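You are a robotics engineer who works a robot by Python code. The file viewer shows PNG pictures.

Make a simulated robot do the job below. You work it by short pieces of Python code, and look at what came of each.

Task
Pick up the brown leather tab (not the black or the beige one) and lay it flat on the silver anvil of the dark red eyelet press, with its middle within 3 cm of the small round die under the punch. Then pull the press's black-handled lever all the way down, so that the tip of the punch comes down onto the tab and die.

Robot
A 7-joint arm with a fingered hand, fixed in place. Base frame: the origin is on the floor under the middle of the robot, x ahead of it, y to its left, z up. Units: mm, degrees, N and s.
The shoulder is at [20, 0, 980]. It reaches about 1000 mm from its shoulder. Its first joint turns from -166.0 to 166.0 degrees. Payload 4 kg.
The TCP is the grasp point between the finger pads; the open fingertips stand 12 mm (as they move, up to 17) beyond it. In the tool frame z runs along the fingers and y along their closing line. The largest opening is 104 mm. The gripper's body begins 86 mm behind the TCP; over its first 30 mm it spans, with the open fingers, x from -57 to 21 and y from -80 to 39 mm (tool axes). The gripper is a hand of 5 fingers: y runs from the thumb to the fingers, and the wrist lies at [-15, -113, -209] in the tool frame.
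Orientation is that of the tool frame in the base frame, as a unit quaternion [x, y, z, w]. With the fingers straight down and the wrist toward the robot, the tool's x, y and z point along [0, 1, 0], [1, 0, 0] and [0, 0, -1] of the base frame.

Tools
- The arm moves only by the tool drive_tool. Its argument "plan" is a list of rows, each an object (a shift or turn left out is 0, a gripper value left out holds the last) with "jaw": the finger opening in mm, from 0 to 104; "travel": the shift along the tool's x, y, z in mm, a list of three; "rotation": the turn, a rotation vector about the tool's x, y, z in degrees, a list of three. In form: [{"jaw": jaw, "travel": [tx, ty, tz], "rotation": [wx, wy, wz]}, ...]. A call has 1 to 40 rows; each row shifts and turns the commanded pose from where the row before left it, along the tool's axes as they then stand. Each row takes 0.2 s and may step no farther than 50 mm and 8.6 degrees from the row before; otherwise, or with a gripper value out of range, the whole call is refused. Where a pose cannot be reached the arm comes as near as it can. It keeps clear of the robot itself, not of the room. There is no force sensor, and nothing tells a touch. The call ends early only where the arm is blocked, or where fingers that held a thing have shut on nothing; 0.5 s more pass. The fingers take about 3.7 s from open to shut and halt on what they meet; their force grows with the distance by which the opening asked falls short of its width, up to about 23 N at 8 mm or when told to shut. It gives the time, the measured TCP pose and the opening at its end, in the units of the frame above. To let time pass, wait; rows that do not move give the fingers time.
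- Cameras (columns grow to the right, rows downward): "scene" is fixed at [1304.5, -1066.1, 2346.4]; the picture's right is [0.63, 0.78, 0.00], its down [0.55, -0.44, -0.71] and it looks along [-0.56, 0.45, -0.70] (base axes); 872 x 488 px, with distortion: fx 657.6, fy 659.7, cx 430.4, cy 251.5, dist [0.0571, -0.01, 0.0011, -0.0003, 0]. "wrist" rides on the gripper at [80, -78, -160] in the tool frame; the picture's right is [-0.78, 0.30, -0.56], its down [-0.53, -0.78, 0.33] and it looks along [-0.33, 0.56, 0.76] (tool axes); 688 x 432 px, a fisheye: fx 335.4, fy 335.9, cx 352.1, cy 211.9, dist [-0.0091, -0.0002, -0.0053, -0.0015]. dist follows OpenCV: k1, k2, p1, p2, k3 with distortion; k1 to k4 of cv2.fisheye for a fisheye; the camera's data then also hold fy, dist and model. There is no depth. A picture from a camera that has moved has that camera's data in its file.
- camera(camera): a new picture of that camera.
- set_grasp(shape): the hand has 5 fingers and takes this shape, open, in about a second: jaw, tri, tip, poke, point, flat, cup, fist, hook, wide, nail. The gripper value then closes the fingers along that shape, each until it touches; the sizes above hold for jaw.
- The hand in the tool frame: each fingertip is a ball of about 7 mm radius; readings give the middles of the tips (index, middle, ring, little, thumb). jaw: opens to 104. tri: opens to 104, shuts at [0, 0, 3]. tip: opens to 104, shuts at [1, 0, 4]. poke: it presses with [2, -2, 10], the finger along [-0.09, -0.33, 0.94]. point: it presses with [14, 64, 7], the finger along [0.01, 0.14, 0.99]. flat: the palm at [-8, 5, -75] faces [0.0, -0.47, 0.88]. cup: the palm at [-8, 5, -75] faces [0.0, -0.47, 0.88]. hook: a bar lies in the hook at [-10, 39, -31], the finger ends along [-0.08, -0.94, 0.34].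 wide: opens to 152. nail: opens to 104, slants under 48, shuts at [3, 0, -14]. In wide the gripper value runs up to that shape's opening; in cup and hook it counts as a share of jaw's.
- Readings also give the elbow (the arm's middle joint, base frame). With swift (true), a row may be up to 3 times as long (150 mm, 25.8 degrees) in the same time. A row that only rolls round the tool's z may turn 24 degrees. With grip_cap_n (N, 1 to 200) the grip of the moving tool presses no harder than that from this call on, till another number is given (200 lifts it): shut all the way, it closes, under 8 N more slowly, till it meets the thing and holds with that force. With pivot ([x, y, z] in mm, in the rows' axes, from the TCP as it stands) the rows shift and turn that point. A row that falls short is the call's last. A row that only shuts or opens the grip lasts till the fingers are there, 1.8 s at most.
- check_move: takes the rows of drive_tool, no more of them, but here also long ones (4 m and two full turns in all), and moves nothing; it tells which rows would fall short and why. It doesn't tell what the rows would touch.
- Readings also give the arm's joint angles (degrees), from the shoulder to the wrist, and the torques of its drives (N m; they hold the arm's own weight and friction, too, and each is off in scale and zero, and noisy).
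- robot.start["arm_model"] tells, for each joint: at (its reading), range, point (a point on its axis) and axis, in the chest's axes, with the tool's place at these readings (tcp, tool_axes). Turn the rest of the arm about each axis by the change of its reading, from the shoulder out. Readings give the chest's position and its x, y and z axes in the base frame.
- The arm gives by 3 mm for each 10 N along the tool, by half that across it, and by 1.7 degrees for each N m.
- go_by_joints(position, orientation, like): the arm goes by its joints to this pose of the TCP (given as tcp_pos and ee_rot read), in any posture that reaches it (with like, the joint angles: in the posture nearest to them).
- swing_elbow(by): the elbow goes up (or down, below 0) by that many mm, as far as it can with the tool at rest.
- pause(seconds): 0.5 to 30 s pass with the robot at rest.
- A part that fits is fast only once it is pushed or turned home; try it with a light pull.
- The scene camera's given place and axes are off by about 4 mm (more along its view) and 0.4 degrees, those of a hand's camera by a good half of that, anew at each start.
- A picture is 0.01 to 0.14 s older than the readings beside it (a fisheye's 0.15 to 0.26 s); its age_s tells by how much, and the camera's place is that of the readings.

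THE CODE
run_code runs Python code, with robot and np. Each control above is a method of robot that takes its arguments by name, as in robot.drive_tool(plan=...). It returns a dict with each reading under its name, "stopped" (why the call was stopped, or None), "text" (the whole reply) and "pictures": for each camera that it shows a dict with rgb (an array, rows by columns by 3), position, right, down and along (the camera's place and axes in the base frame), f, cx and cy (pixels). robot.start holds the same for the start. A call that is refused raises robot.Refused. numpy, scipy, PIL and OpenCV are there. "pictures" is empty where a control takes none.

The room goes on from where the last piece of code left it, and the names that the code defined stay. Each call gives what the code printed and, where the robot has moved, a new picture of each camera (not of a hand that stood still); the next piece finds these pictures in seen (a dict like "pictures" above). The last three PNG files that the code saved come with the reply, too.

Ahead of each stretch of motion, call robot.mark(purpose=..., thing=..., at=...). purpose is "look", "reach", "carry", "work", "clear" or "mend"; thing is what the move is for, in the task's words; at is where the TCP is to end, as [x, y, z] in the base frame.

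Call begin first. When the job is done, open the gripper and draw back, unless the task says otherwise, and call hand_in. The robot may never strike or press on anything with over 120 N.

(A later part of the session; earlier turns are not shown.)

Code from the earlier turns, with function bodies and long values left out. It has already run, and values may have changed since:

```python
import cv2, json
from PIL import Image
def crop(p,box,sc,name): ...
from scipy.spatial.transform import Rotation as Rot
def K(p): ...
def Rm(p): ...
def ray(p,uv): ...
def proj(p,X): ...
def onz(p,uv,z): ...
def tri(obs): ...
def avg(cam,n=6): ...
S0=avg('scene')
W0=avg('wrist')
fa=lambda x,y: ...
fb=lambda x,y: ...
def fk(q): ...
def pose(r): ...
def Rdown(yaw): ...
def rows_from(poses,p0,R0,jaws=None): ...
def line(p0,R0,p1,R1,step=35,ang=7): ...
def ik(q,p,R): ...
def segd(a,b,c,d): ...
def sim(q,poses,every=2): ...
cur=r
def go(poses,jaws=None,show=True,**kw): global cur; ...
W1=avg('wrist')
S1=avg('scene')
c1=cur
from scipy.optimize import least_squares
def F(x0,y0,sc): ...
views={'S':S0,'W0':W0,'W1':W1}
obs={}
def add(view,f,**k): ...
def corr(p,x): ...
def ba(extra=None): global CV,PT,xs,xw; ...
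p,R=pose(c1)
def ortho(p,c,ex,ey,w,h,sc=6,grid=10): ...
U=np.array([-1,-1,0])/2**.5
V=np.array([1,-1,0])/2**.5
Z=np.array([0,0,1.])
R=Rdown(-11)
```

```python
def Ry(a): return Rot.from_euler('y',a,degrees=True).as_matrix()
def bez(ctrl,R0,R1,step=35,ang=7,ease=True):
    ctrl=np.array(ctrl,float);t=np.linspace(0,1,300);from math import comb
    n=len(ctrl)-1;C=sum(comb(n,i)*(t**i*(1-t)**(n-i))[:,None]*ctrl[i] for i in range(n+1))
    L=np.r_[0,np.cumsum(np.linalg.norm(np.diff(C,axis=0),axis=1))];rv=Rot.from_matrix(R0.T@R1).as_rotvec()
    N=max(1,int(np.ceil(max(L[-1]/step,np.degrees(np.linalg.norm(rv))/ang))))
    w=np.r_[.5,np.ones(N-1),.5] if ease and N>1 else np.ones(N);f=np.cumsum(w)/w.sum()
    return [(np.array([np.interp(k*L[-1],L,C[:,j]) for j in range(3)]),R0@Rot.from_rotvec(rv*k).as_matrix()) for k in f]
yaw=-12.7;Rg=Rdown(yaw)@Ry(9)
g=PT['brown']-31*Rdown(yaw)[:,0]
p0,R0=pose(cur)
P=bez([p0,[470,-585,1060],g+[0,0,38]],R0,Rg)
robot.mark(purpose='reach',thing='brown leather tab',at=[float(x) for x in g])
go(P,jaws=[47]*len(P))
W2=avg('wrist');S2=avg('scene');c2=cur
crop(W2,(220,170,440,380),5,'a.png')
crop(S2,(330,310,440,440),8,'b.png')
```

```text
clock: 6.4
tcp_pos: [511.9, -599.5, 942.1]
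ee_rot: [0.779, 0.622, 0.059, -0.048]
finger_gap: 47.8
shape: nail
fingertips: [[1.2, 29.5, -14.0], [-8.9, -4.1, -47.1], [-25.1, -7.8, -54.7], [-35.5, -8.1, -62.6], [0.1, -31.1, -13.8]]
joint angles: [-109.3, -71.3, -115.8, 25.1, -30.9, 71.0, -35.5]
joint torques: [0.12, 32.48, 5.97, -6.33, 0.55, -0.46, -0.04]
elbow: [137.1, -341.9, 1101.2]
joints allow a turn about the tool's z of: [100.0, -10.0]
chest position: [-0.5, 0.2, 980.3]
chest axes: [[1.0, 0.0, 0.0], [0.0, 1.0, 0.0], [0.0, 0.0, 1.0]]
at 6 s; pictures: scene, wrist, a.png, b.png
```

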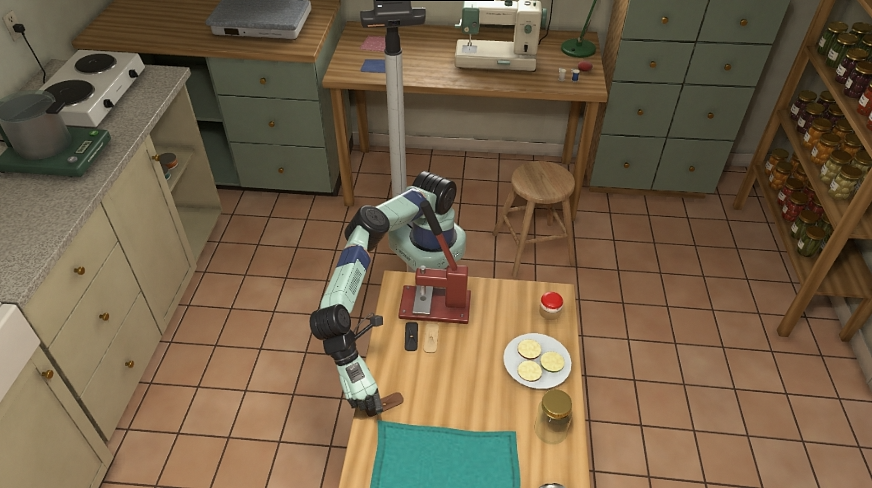

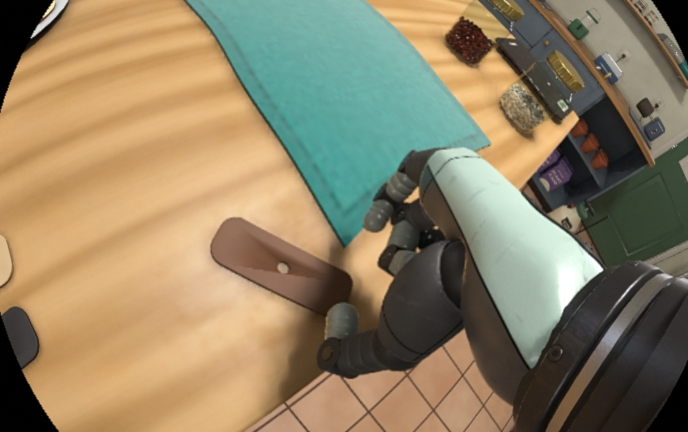

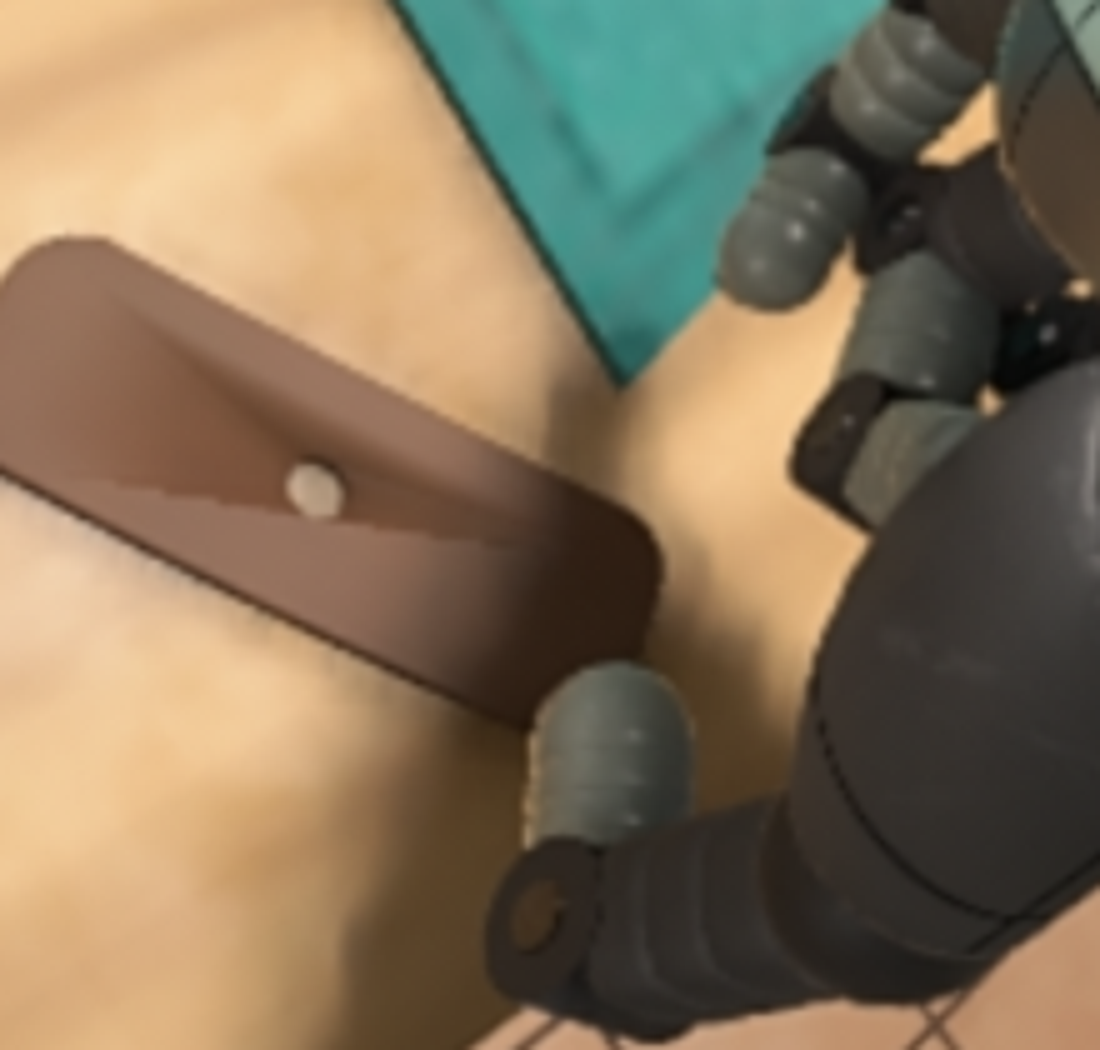

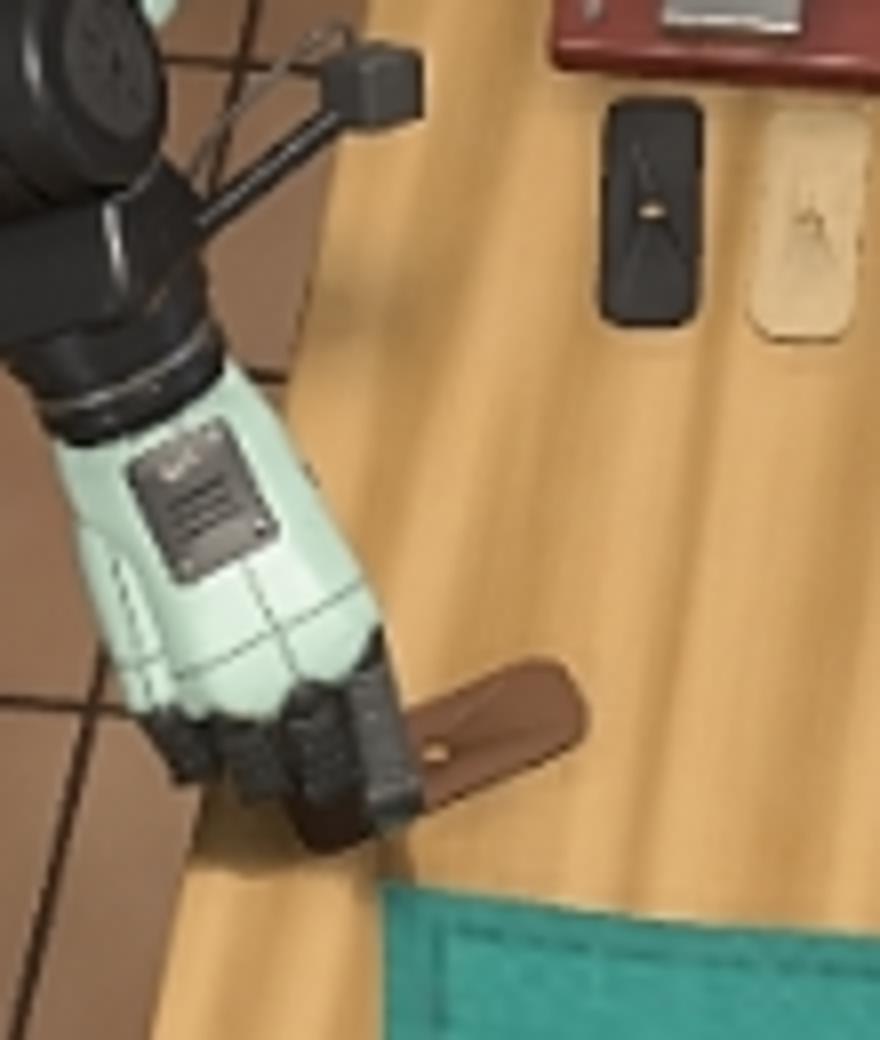

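```python
views['W2']=W2
add('W2',F(220,170,5),brown=(315,490),cloth=(623,388))
ba()
p,R=pose(c2)
print('cam in tool',R.T@(W2['position']-p), 'rot err',Rot.from_matrix(Rg.T@R).as_rotvec(degrees=True), 'fk',fk(c2['joint angles'])[0],fk(c1['joint angles'])[0])
im=np.array(Image.fromarray(W2['rgb']).crop((300,180,420,380)).resize((600,1000),Image.BICUBIC))
for i in (0,4):
    X=p+R@c2['fingertips'][i];uv=(proj(CV['W2'],X)[0]-[300,180]+.5)*5;d=np.linalg.norm(X-CV['W2']['position'])
    cv2.circle(im,tuple(int(x) for x in uv),int(7/d*335*5),(255,0,0),1);print(X)
Image.fromarray(im).save('b.png')
Rt=Rdown(yaw)
Image.fromarray(np.vstack([ortho(CV[v],PT['brown']+[0,0,1.5],Rt[:,0],Rt[:,1],130,90,5) for v in ('S','W1','W2')])).save('a.png')
```

```text
scene [0.79, 0.23, -1.74, 0.12, -0.58, -0.53] wrist [-0.31, 0.6, -0.23, -0.0, 0.14, 0.03] 8.280610888670369
black [ 393.7 -383.4  900.1] sd [2.7 2.5 3.6] {'S': 0.3, 'W0': 0.2, 'W1': 0.2}
sFL [ 257.3 -289.   917.8] sd [2.8 2.6 3.6] {'S': 0.2, 'W0': 0.1, 'W1': 0.1}
sFR [ 321.5 -353.2  917.8] sd [2.7 2.5 3.6] {'S': 0.1, 'W0': 0.1, 'W1': 0.1}
sBR [ 438.6 -236.1  917.8] sd [3.  2.8 3.6] {'S': 0.2, 'W1': 0.1}
ptop [ 324.7 -285.5 1053.9] sd [2.8 2.6 3.2] {'S': 0.1, 'W0': 0.2, 'W1': 0.0}
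die [ 324.7 -285.6  925.8] sd [2.8 2.6 3.8] {'S': 0.2, 'W1': 0.1}
aFR [ 345.7 -341.   926. ] sd [2.8 2.5 3.6] {'S': 0.3, 'W0': 0.3, 'W1': 0.1}
aBR [ 380.  -306.7  926. ] sd [2.9 2.6 3.6] {'S': 0.6, 'W1': 0.2}
brown [ 520.2 -570.1  900.2] sd [2.6 2.3 3.6] {'S': 0.1, 'W0': 0.7, 'W1': 0.1, 'W2': 0.1}
ltip [ 327.9 -281.6 1286.5] sd [3.  2.4 2.8] {'S': 0.1, 'W0': 0.1}
cloth [ 546.6 -611.5  902.4] sd [2.6 2.3 3.6] {'S': 0.2, 'W1': 0.0, 'W2': 0.1}
sBL [ 374.6 -171.8  917.8] sd [3.  2.9 3.6] {'W0': 0.1, 'W1': 0.0}
aFL [ 268.3 -264.2  925.8] sd [2.8 2.7 3.6] {'W0': 0.7, 'W1': 0.3}
aBL [ 303.8 -229.5  925.9] sd [2.9 2.8 3.6] {'W0': 0.3, 'W1': 0.2}
z1 [ 639.1 -163.7  905.5] sd [4.9 3.2 4.9] {'W0': 0.1, 'W1': 0.0}
z2 [ 691.3 -214.7  904.8] sd [5.5 3.1 5.2] {'W0': 0.0, 'W1': 0.0}
cam in tool [  80.   -77.2 -159.8] rot err [ 0.1 -0.3  0.1] fk [ 512.  -599.8  941.3] [ 250.1 -490.2 1149.5]
[ 540.5 -606.9  956.1]
[ 481.1 -594.6  955.8]
at 6 s; pictures: b.png, a.png
```

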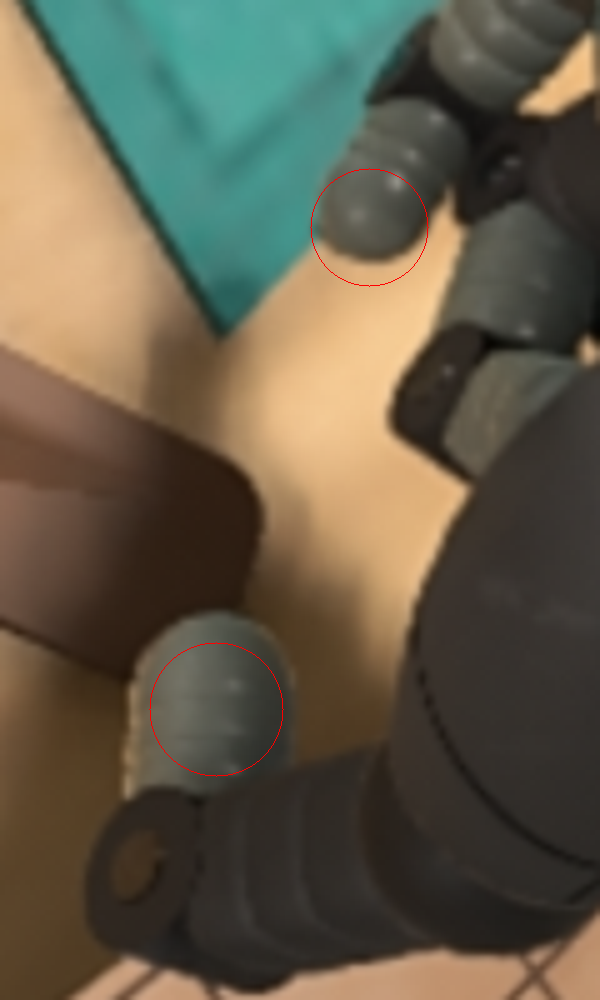

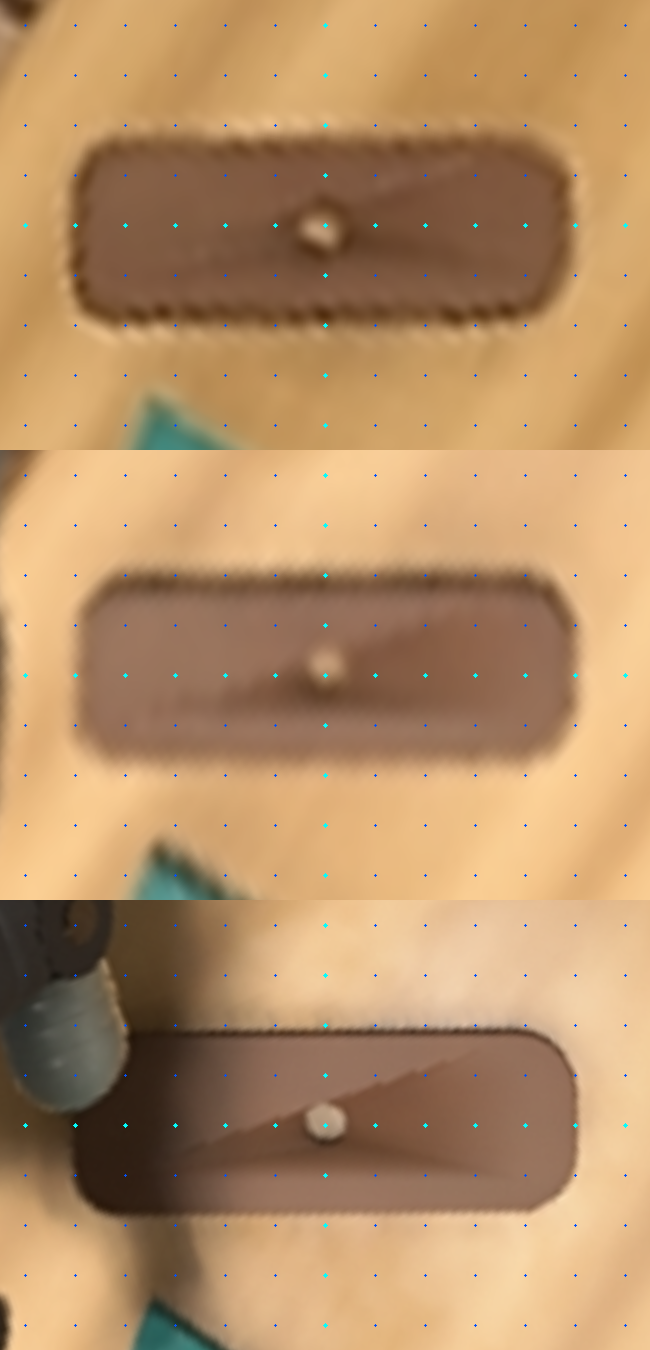

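```python
def brief(r=None):
    r=r or cur;p,R=pose(r)
    print(r['clock'],r['stopped'],'tcp',p,'gap',r['finger_gap'],'tips',r['fingertips'][0],r['fingertips'][4],'tq',r['joint torques'],'q',r['joint angles'])
def shift(ds,jaws=None,**kw):
    p0,R0=pose(cur);P=[(p0+d,R0) for d in np.cumsum(np.array(ds,float),0)]
    go(P,jaws,show=False,**kw);brief();return cur
robot.mark(purpose='reach',thing='brown leather tab',at=[512.5,-597.5,892])
dx=2*Rt[:,0]
shift([dx+[0,0,-14],[0,0,-16],[0,0,-10],[0,0,-5]])
W3=avg('wrist',3);c3=cur
crop(W3,(200,170,440,380),5,'a.png')
```

```text
7.6 None tcp [ 512.9 -598.6  896.3] gap 47.6 tips [1.2, 29.5, -14.0] [0.1, -31.1, -13.8] tq [0.74, 31.52, 6.59, -5.7, 0.4, -0.35, -0.01] q [-107.2, -72.8, -118.0, 31.0, -29.3, 65.0, -36.1]
at 8 s; pictures: scene, wrist, a.png
```

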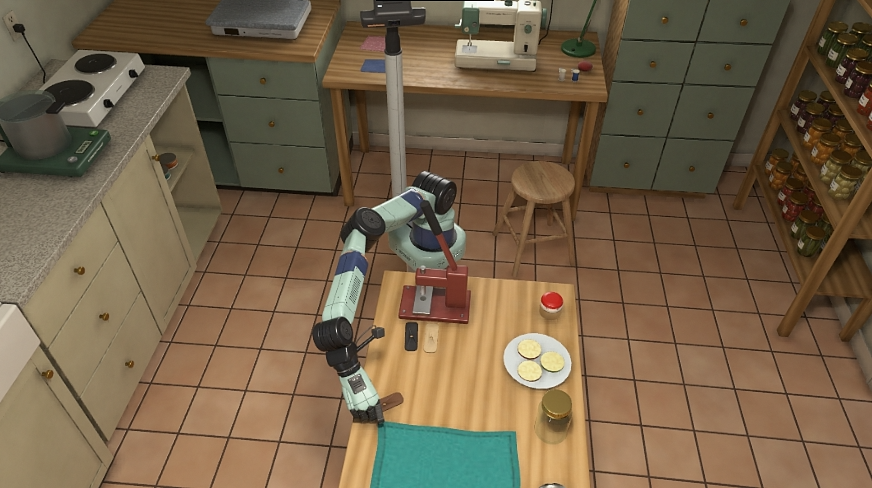

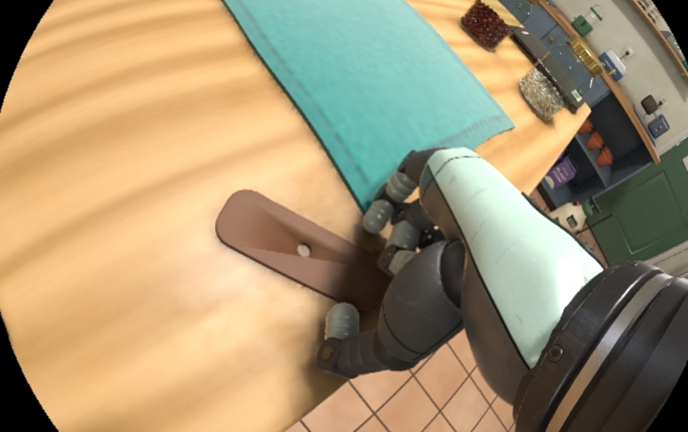

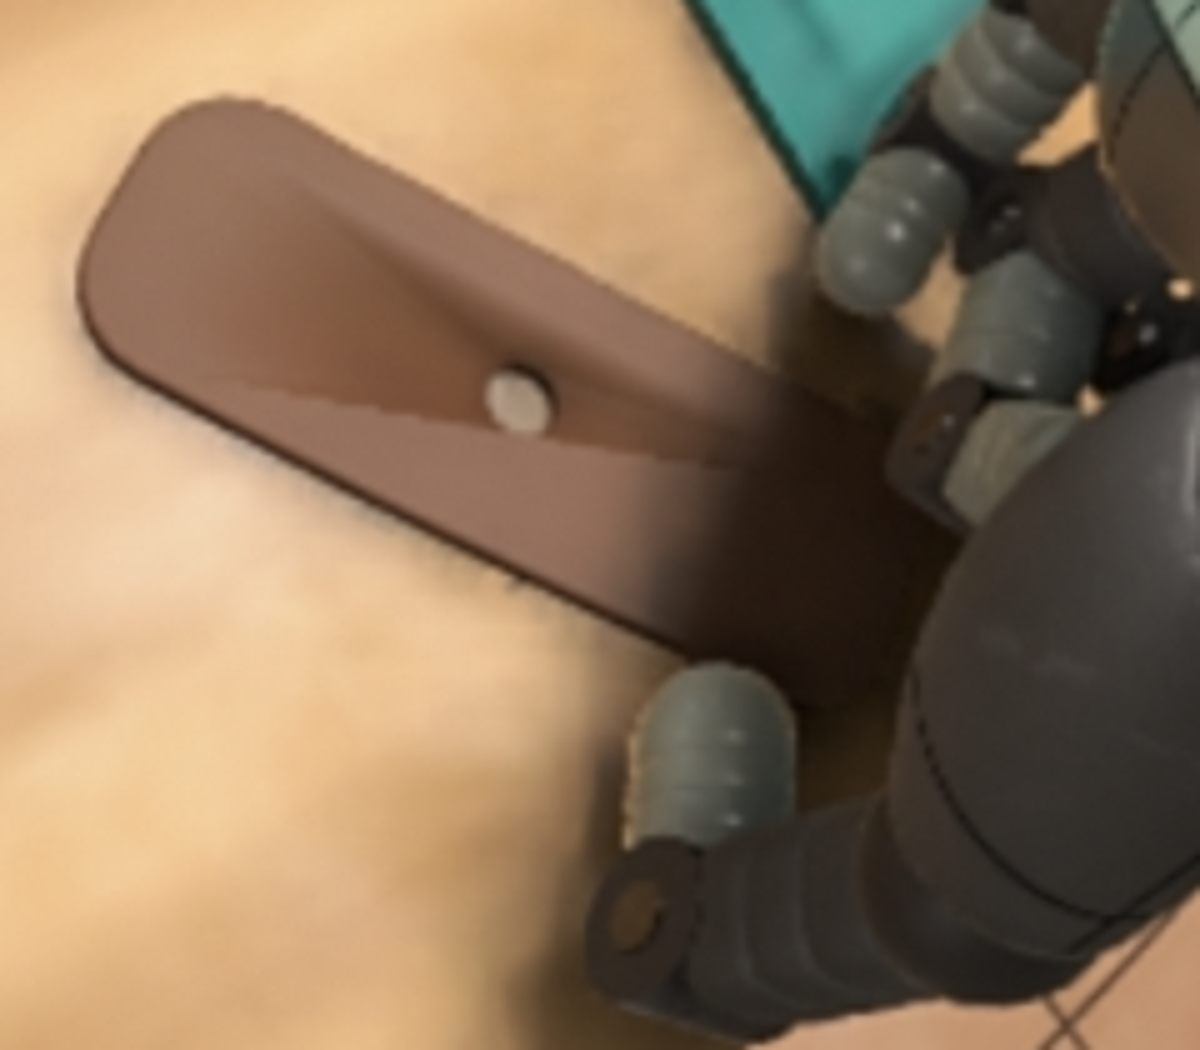

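```python
t0=cur['joint torques'][1]
for d in (4,2.5,2):
    shift([[0,0,-d]])
    if cur['joint torques'][1]<t0-1.5: break
W3=avg('wrist',3);c3=cur
crop(W3,(200,170,440,380),5,'a.png')
```

```text
8.3 None tcp [ 513.9 -598.1  895. ] gap 46.9 tips [0.3, 30.3, -14.7] [0.1, -31.1, -13.8] tq [0.68, 27.59, 4.43, -3.48, -0.11, -0.05, -0.11] q [-106.9, -72.9, -117.8, 31.5, -29.3, 64.4, -36.2]
at 8 s; pictures: scene, wrist, a.png
```

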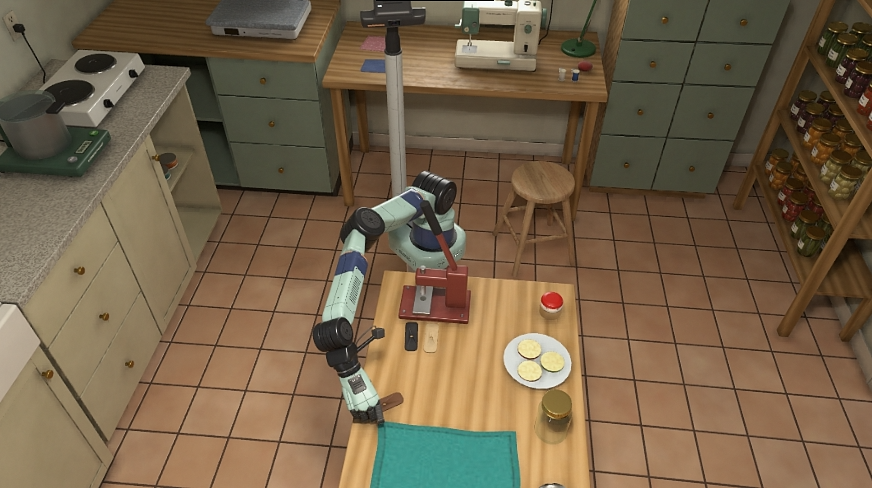

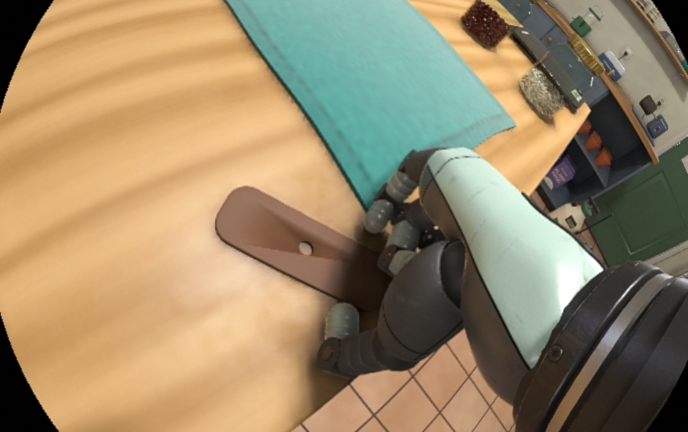

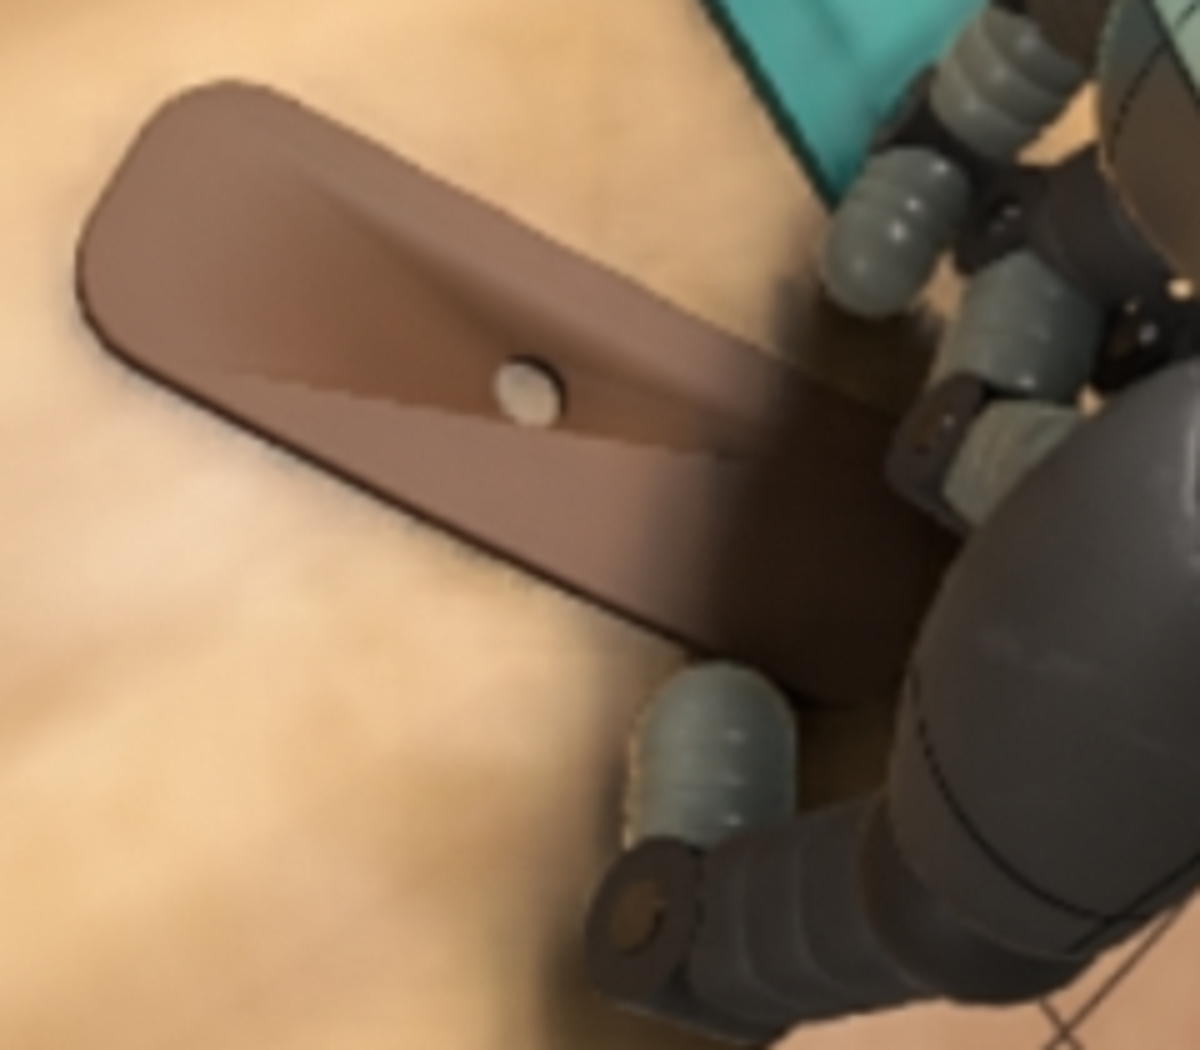

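```python
cur=robot.drive_tool(plan=[{'jaw':0}],grip_cap_n=5);brief()
W4=avg('wrist',3);c4=cur
def cropg(p,box,sc,name,gam=.6):
    q=dict(p);q['rgb']=(255*(p['rgb']/255.)**gam).astype(np.uint8);crop(q,box,sc,name)
cropg(W4,(200,170,440,380),5,'a.png')
```

```text
10.4 None tcp [ 514.5 -598.7  894.6] gap 34.1 tips [1.9, 23.6, -15.3] [2.0, -23.2, -15.1] tq [1.33, 27.59, 3.29, -4.93, -0.26, 0.31, -0.05] q [-107.0, -73.0, -117.8, 31.4, -29.3, 64.4, -36.3]
at 10 s; pictures: scene, wrist, a.png
```

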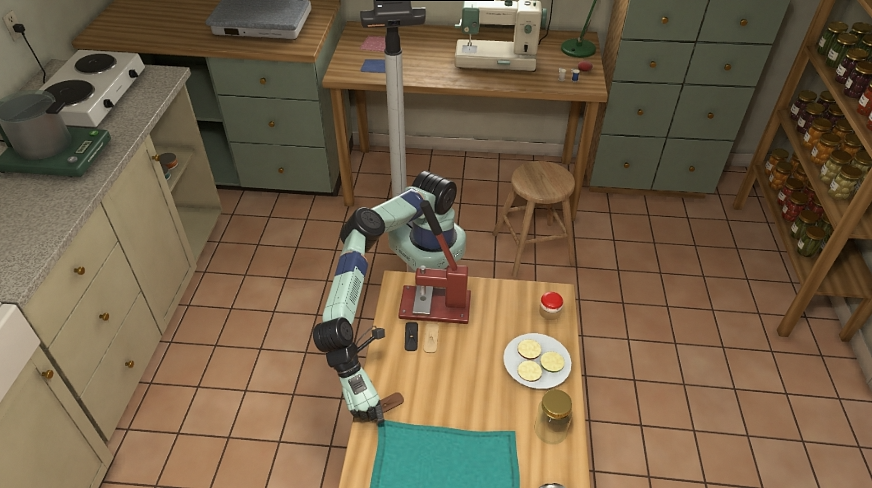

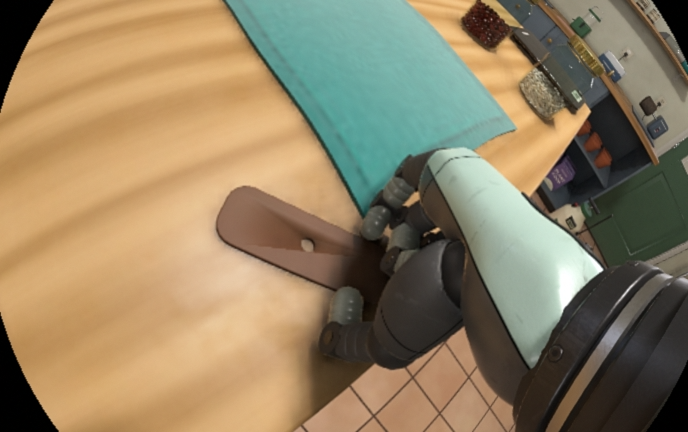

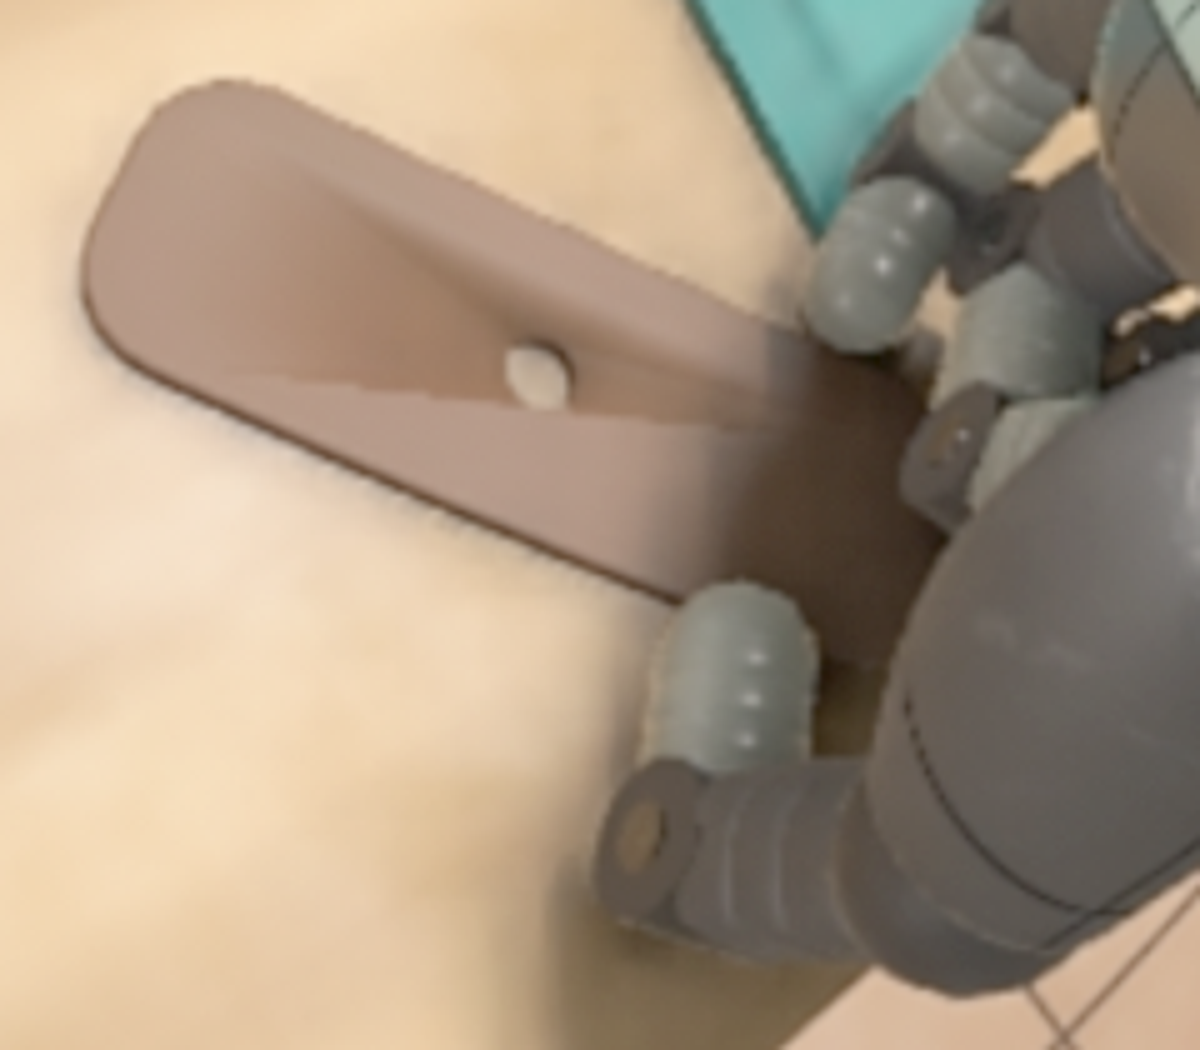

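```python
robot.mark(purpose='carry',thing='brown leather tab',at=[346,-307,922])
shift([[0,0,6],[0,0,8],[0,0,8],[0,0,8]])
W5=avg('wrist',3);S5=avg('scene');c5=cur
cropg(W5,(200,170,440,380),5,'a.png')
cropg(S5,(330,350,420,440),10,'b.png',.8)
```

```text
11.7 None tcp [ 515.1 -597.8  921.2] gap 33.2 tips [1.8, 23.1, -14.1] [2.0, -23.2, -15.1] tq [0.06, 32.89, 6.29, -6.8, 0.55, -0.38, -0.09] q [-108.6, -71.9, -117.4, 27.6, -29.5, 68.2, -35.8]
at 12 s; pictures: scene, wrist, a.png, b.png
```

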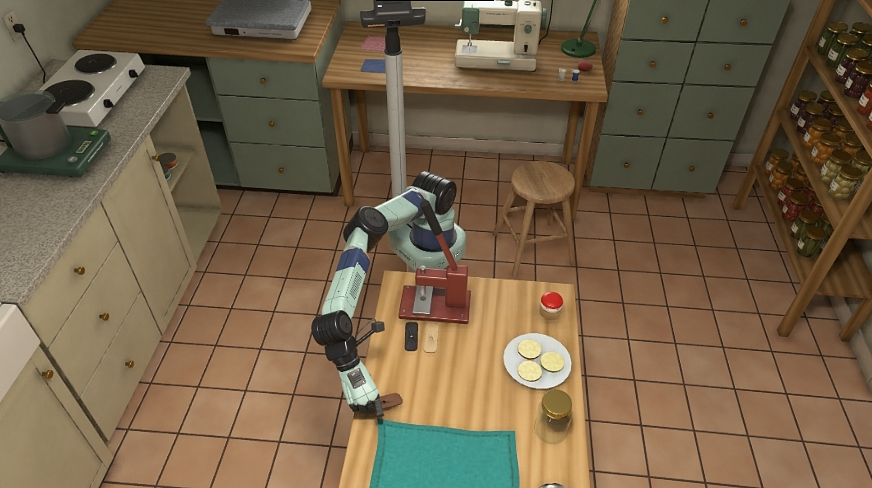

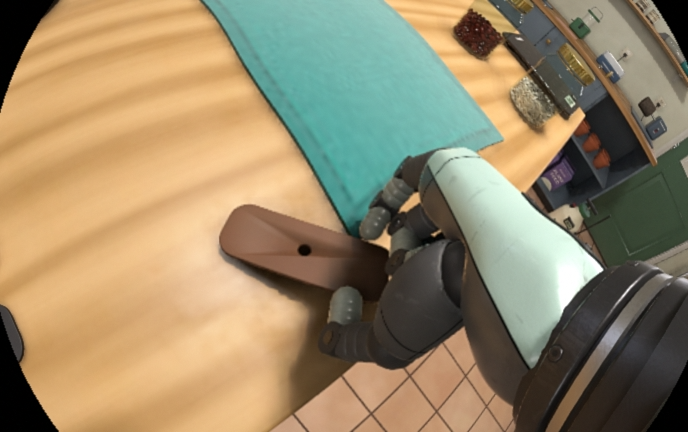

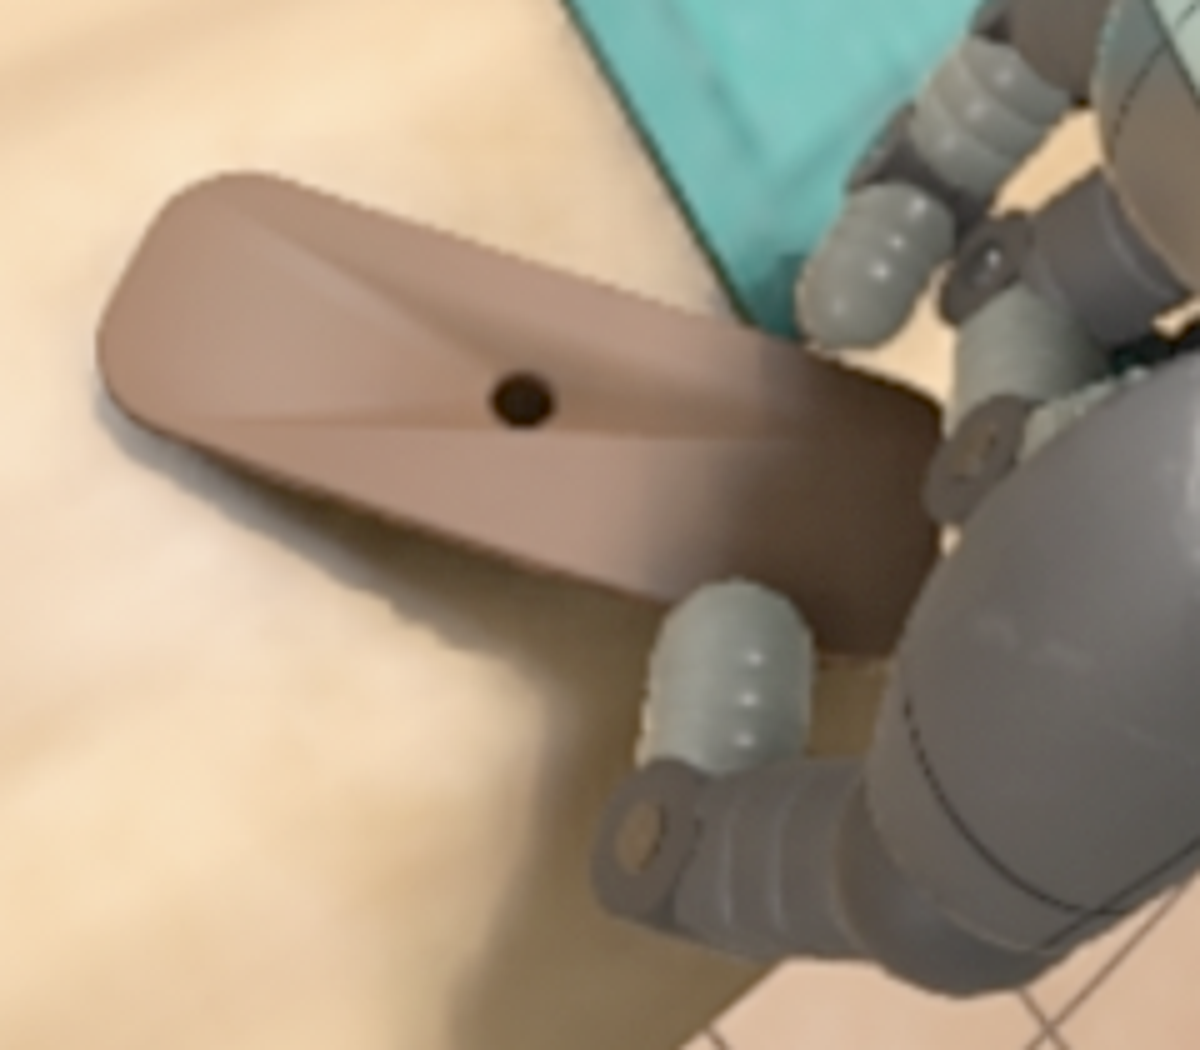

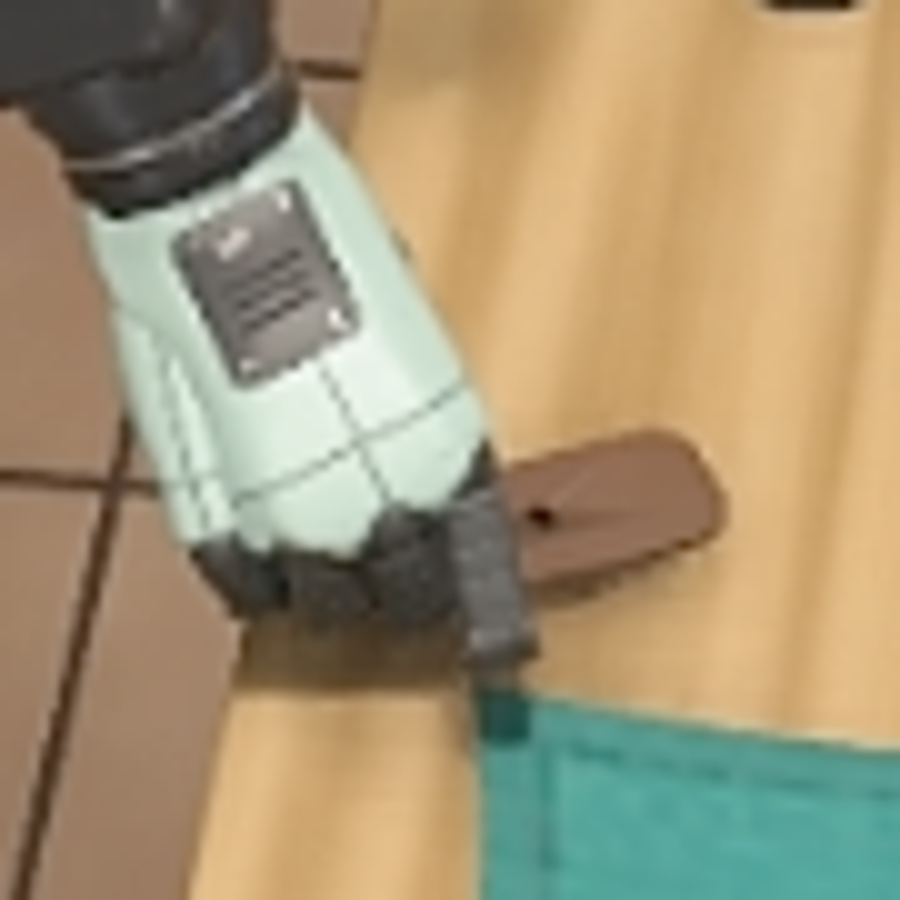

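```python
def cw(p): return corr(p,xw)
def cs(p): return corr(p,xs)
def outline(L=100,Wd=36,rc=10,n=400):
    pts=[]
    for (cx,cy,a0) in ((L/2-rc,Wd/2-rc,0),(-L/2+rc,Wd/2-rc,90),(-L/2+rc,-Wd/2+rc,180),(L/2-rc,-Wd/2+rc,270)):
        for a in np.radians(np.linspace(a0,a0+90,10)): pts.append([cx+rc*np.cos(a),cy+rc*np.sin(a),0])
    return np.array(pts)
OL=outline();BODY=np.vstack([OL+[0,0,1.4],OL-[0,0,1.4]])
def fit_tab(data,c0,R0):
    def res(x):
        R=R0@Rot.from_rotvec(np.radians(x[3:])).as_matrix();c=c0+x[:3];r=[]
        for p,hole,edge in data:
            if hole is not None: r+=list(2*(proj(p,c)[0]-hole))
            h=cv2.convexHull(proj(p,c+BODY@R.T).astype(np.float32))
            r+=[cv2.pointPolygonTest(h,(float(u),float(v)),True) for u,v in edge]
        return np.array(r)
    def jac(x): return np.array([(res(x+.05*e)-res(x-.05*e))/.1 for e in np.eye(6)]).T
    o=least_squares(res,np.zeros(6),jac);R=R0@Rot.from_rotvec(np.radians(o.x[3:])).as_matrix();c=c0+o.x[:3]
    p,Rh=pose(cur)
    print('rms',np.sqrt(np.mean(o.fun**2)).round(2),'centre',c,'droop',np.degrees(np.arcsin(-R[2,0])).round(1),'roll',np.degrees(np.arcsin(R[2,1])).round(1),'far end',c+50*R[:,0],'near end',c-50*R[:,0],'y heading',np.degrees(np.arctan2(R[1,1],R[0,1])).round(1))
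    print(' in tool',Rh.T@(c-p),Rot.from_matrix(Rh.T@R).as_rotvec(degrees=True),'tips in tab',[R.T@(p+Rh@cur['fingertips'][i]-c) for i in (0,4)])
    return c,R
f=F(200,170,5);g2=F(330,350,10)
tc,tR=fit_tab([(cw(W5),f(523,400),[f(*e) for e in [(97,350),(135,248),(240,172),(400,218),(600,280),(720,318),(900,392),(130,420),(300,492),(500,565),(640,603),(850,660)]]),
 (cs(S5),g2(543,517),[g2(*e) for e in [(560,450),(650,430),(706,468),(722,520),(620,567),(560,584)]])],np.array([520,-570,916.]),Rt@Ry(-19))
print(cur['fingertips'])
```

```text
rms 1.05 centre [ 524. -573.  917.] droop 16.7 roll -0.1 far end [ 532.6 -525.9  902.6] near end [ 515.5 -620.2  931.3] y heading -10.3
 in tool [25.2  3.2  8.2] [ -0.1 -25.5  -2.5] tips in tab [array([-31.5,  18.7,  -9.9]), array([-29.8, -27.6, -11.3])]
[[1.8, 23.1, -14.1], [-8.5, -2.5, -57.9], [-25.1, -5.7, -63.7], [-37.0, -5.7, -69.0], [2.0, -23.2, -15.1]]
at 12 s; pictures: none, as the robot has not moved
```

```python
def overlay(p,c,R,box,sc,name,gam=.6,extra=None):
    im=np.array(Image.fromarray((255*(p['rgb']/255.)**gam).astype(np.uint8)).crop(box).resize(((box[2]-box[0])*sc,(box[3]-box[1])*sc),Image.BICUBIC))
    T=lambda X:((proj(p,X)-box[:2]+.5)*sc).round().astype(np.int32)
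    cv2.polylines(im,[cv2.convexHull(T(c+BODY@R.T))],True,(0,0,255),1);cv2.circle(im,tuple(int(a) for a in T(c)[0]),3,(0,255,0),-1)
    if extra is not None:
        for u in T(extra): cv2.circle(im,tuple(int(a) for a in u),3,(255,0,0),-1)
    Image.fromarray(im).save(name)
overlay(cw(W5),tc,tR,(200,170,440,380),5,'a.png')
overlay(cs(S5),tc,tR,(330,350,420,440),10,'b.png')
e5=[f(*e) for e in [(97,350),(135,248),(240,172),(400,218),(600,280),(720,318),(900,392),(130,420),(300,492),(500,565),(640,603),(850,660)]]
fit_tab([(cw(W5),f(523,400),e5)],np.array([520,-570,916.]),Rt@Ry(-19));
```

```text
rms 1.25 centre [ 524.5 -573.4  915.7] droop 15.1 roll 0.8 far end [ 532.5 -525.8  902.6] near end [ 516.5 -621.   928.8] y heading -9.4
 in tool [24.7  3.8  9.4] [ -1.  -23.9  -3.4] tips in tab [array([-31.5,  18. , -11.6]), array([-29.2, -28.2, -13.9])]
at 12 s; pictures: a.png, b.png
```

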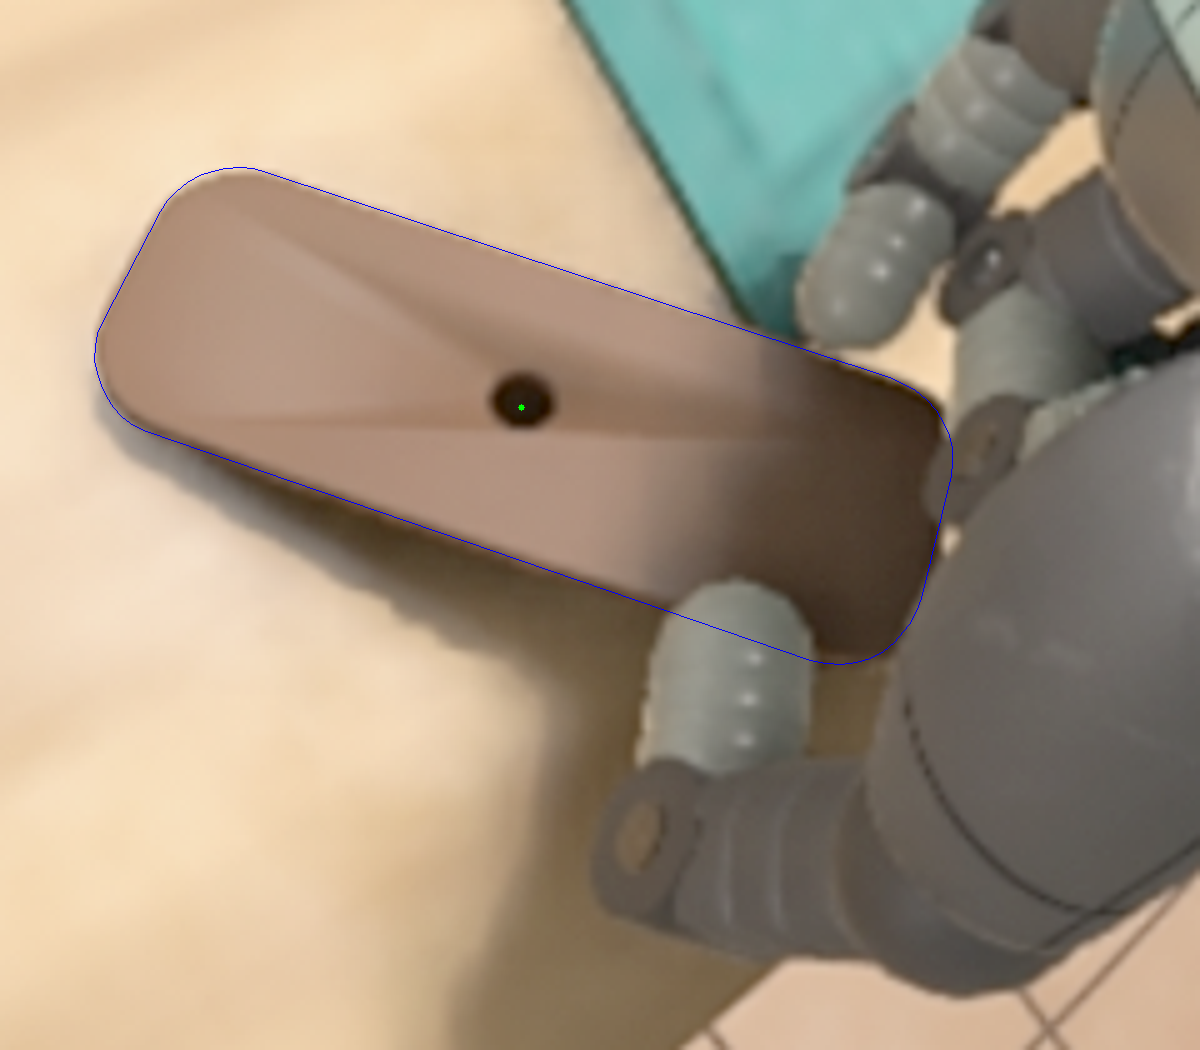

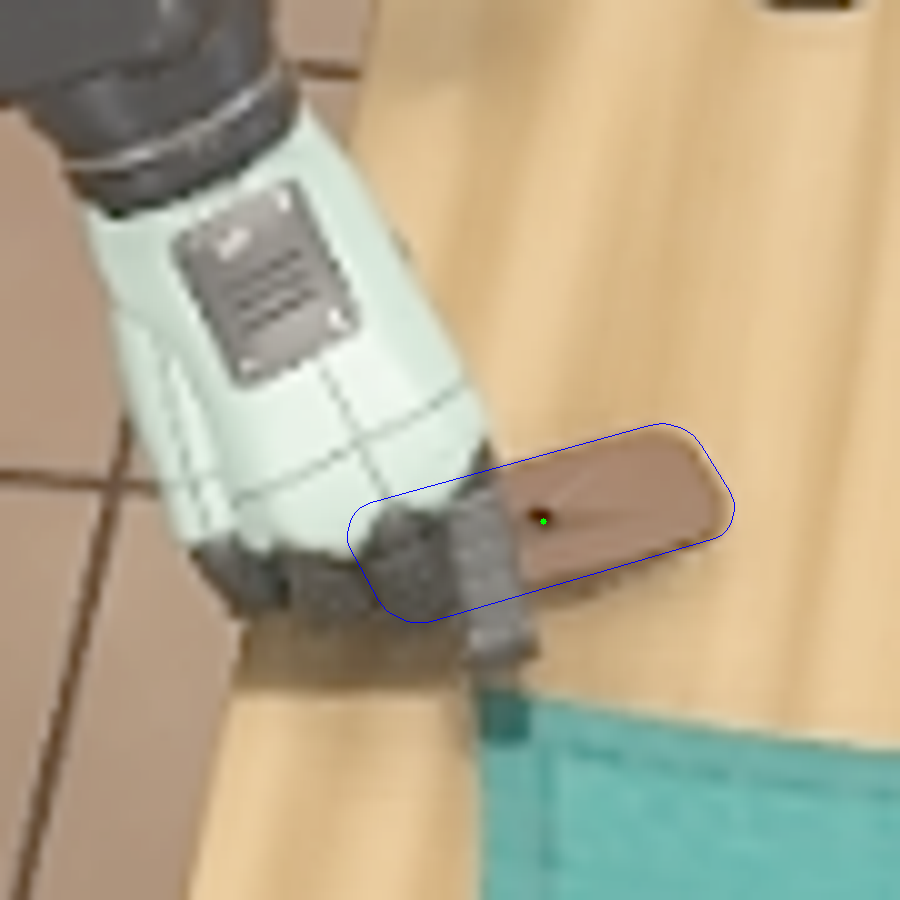

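```python
ex=Rt[:,0]
shift([[0,0,0],[0,0,0],2*ex+[0,0,6],3*ex+[0,0,8],4*ex+[0,0,8],5*ex+[0,0,8]],jaws=[0]*6,grip_cap_n=12)
W6=avg('wrist',3);S6=avg('scene');c6=cur
cropg(W6,(200,170,440,380),5,'a.png')
cropg(S6,(330,340,420,430),10,'b.png',.8)
```

```text
13.5 None tcp [ 516.  -584.5  950.8] gap 32.5 tips [1.8, 23.1, -14.1] [2.0, -23.2, -15.1] tq [0.4, 33.05, 6.94, -7.24, 0.57, -0.41, 0.06] q [-107.9, -68.8, -116.9, 30.3, -29.6, 68.8, -33.3]
at 13 s; pictures: scene, wrist, a.png, b.png
```

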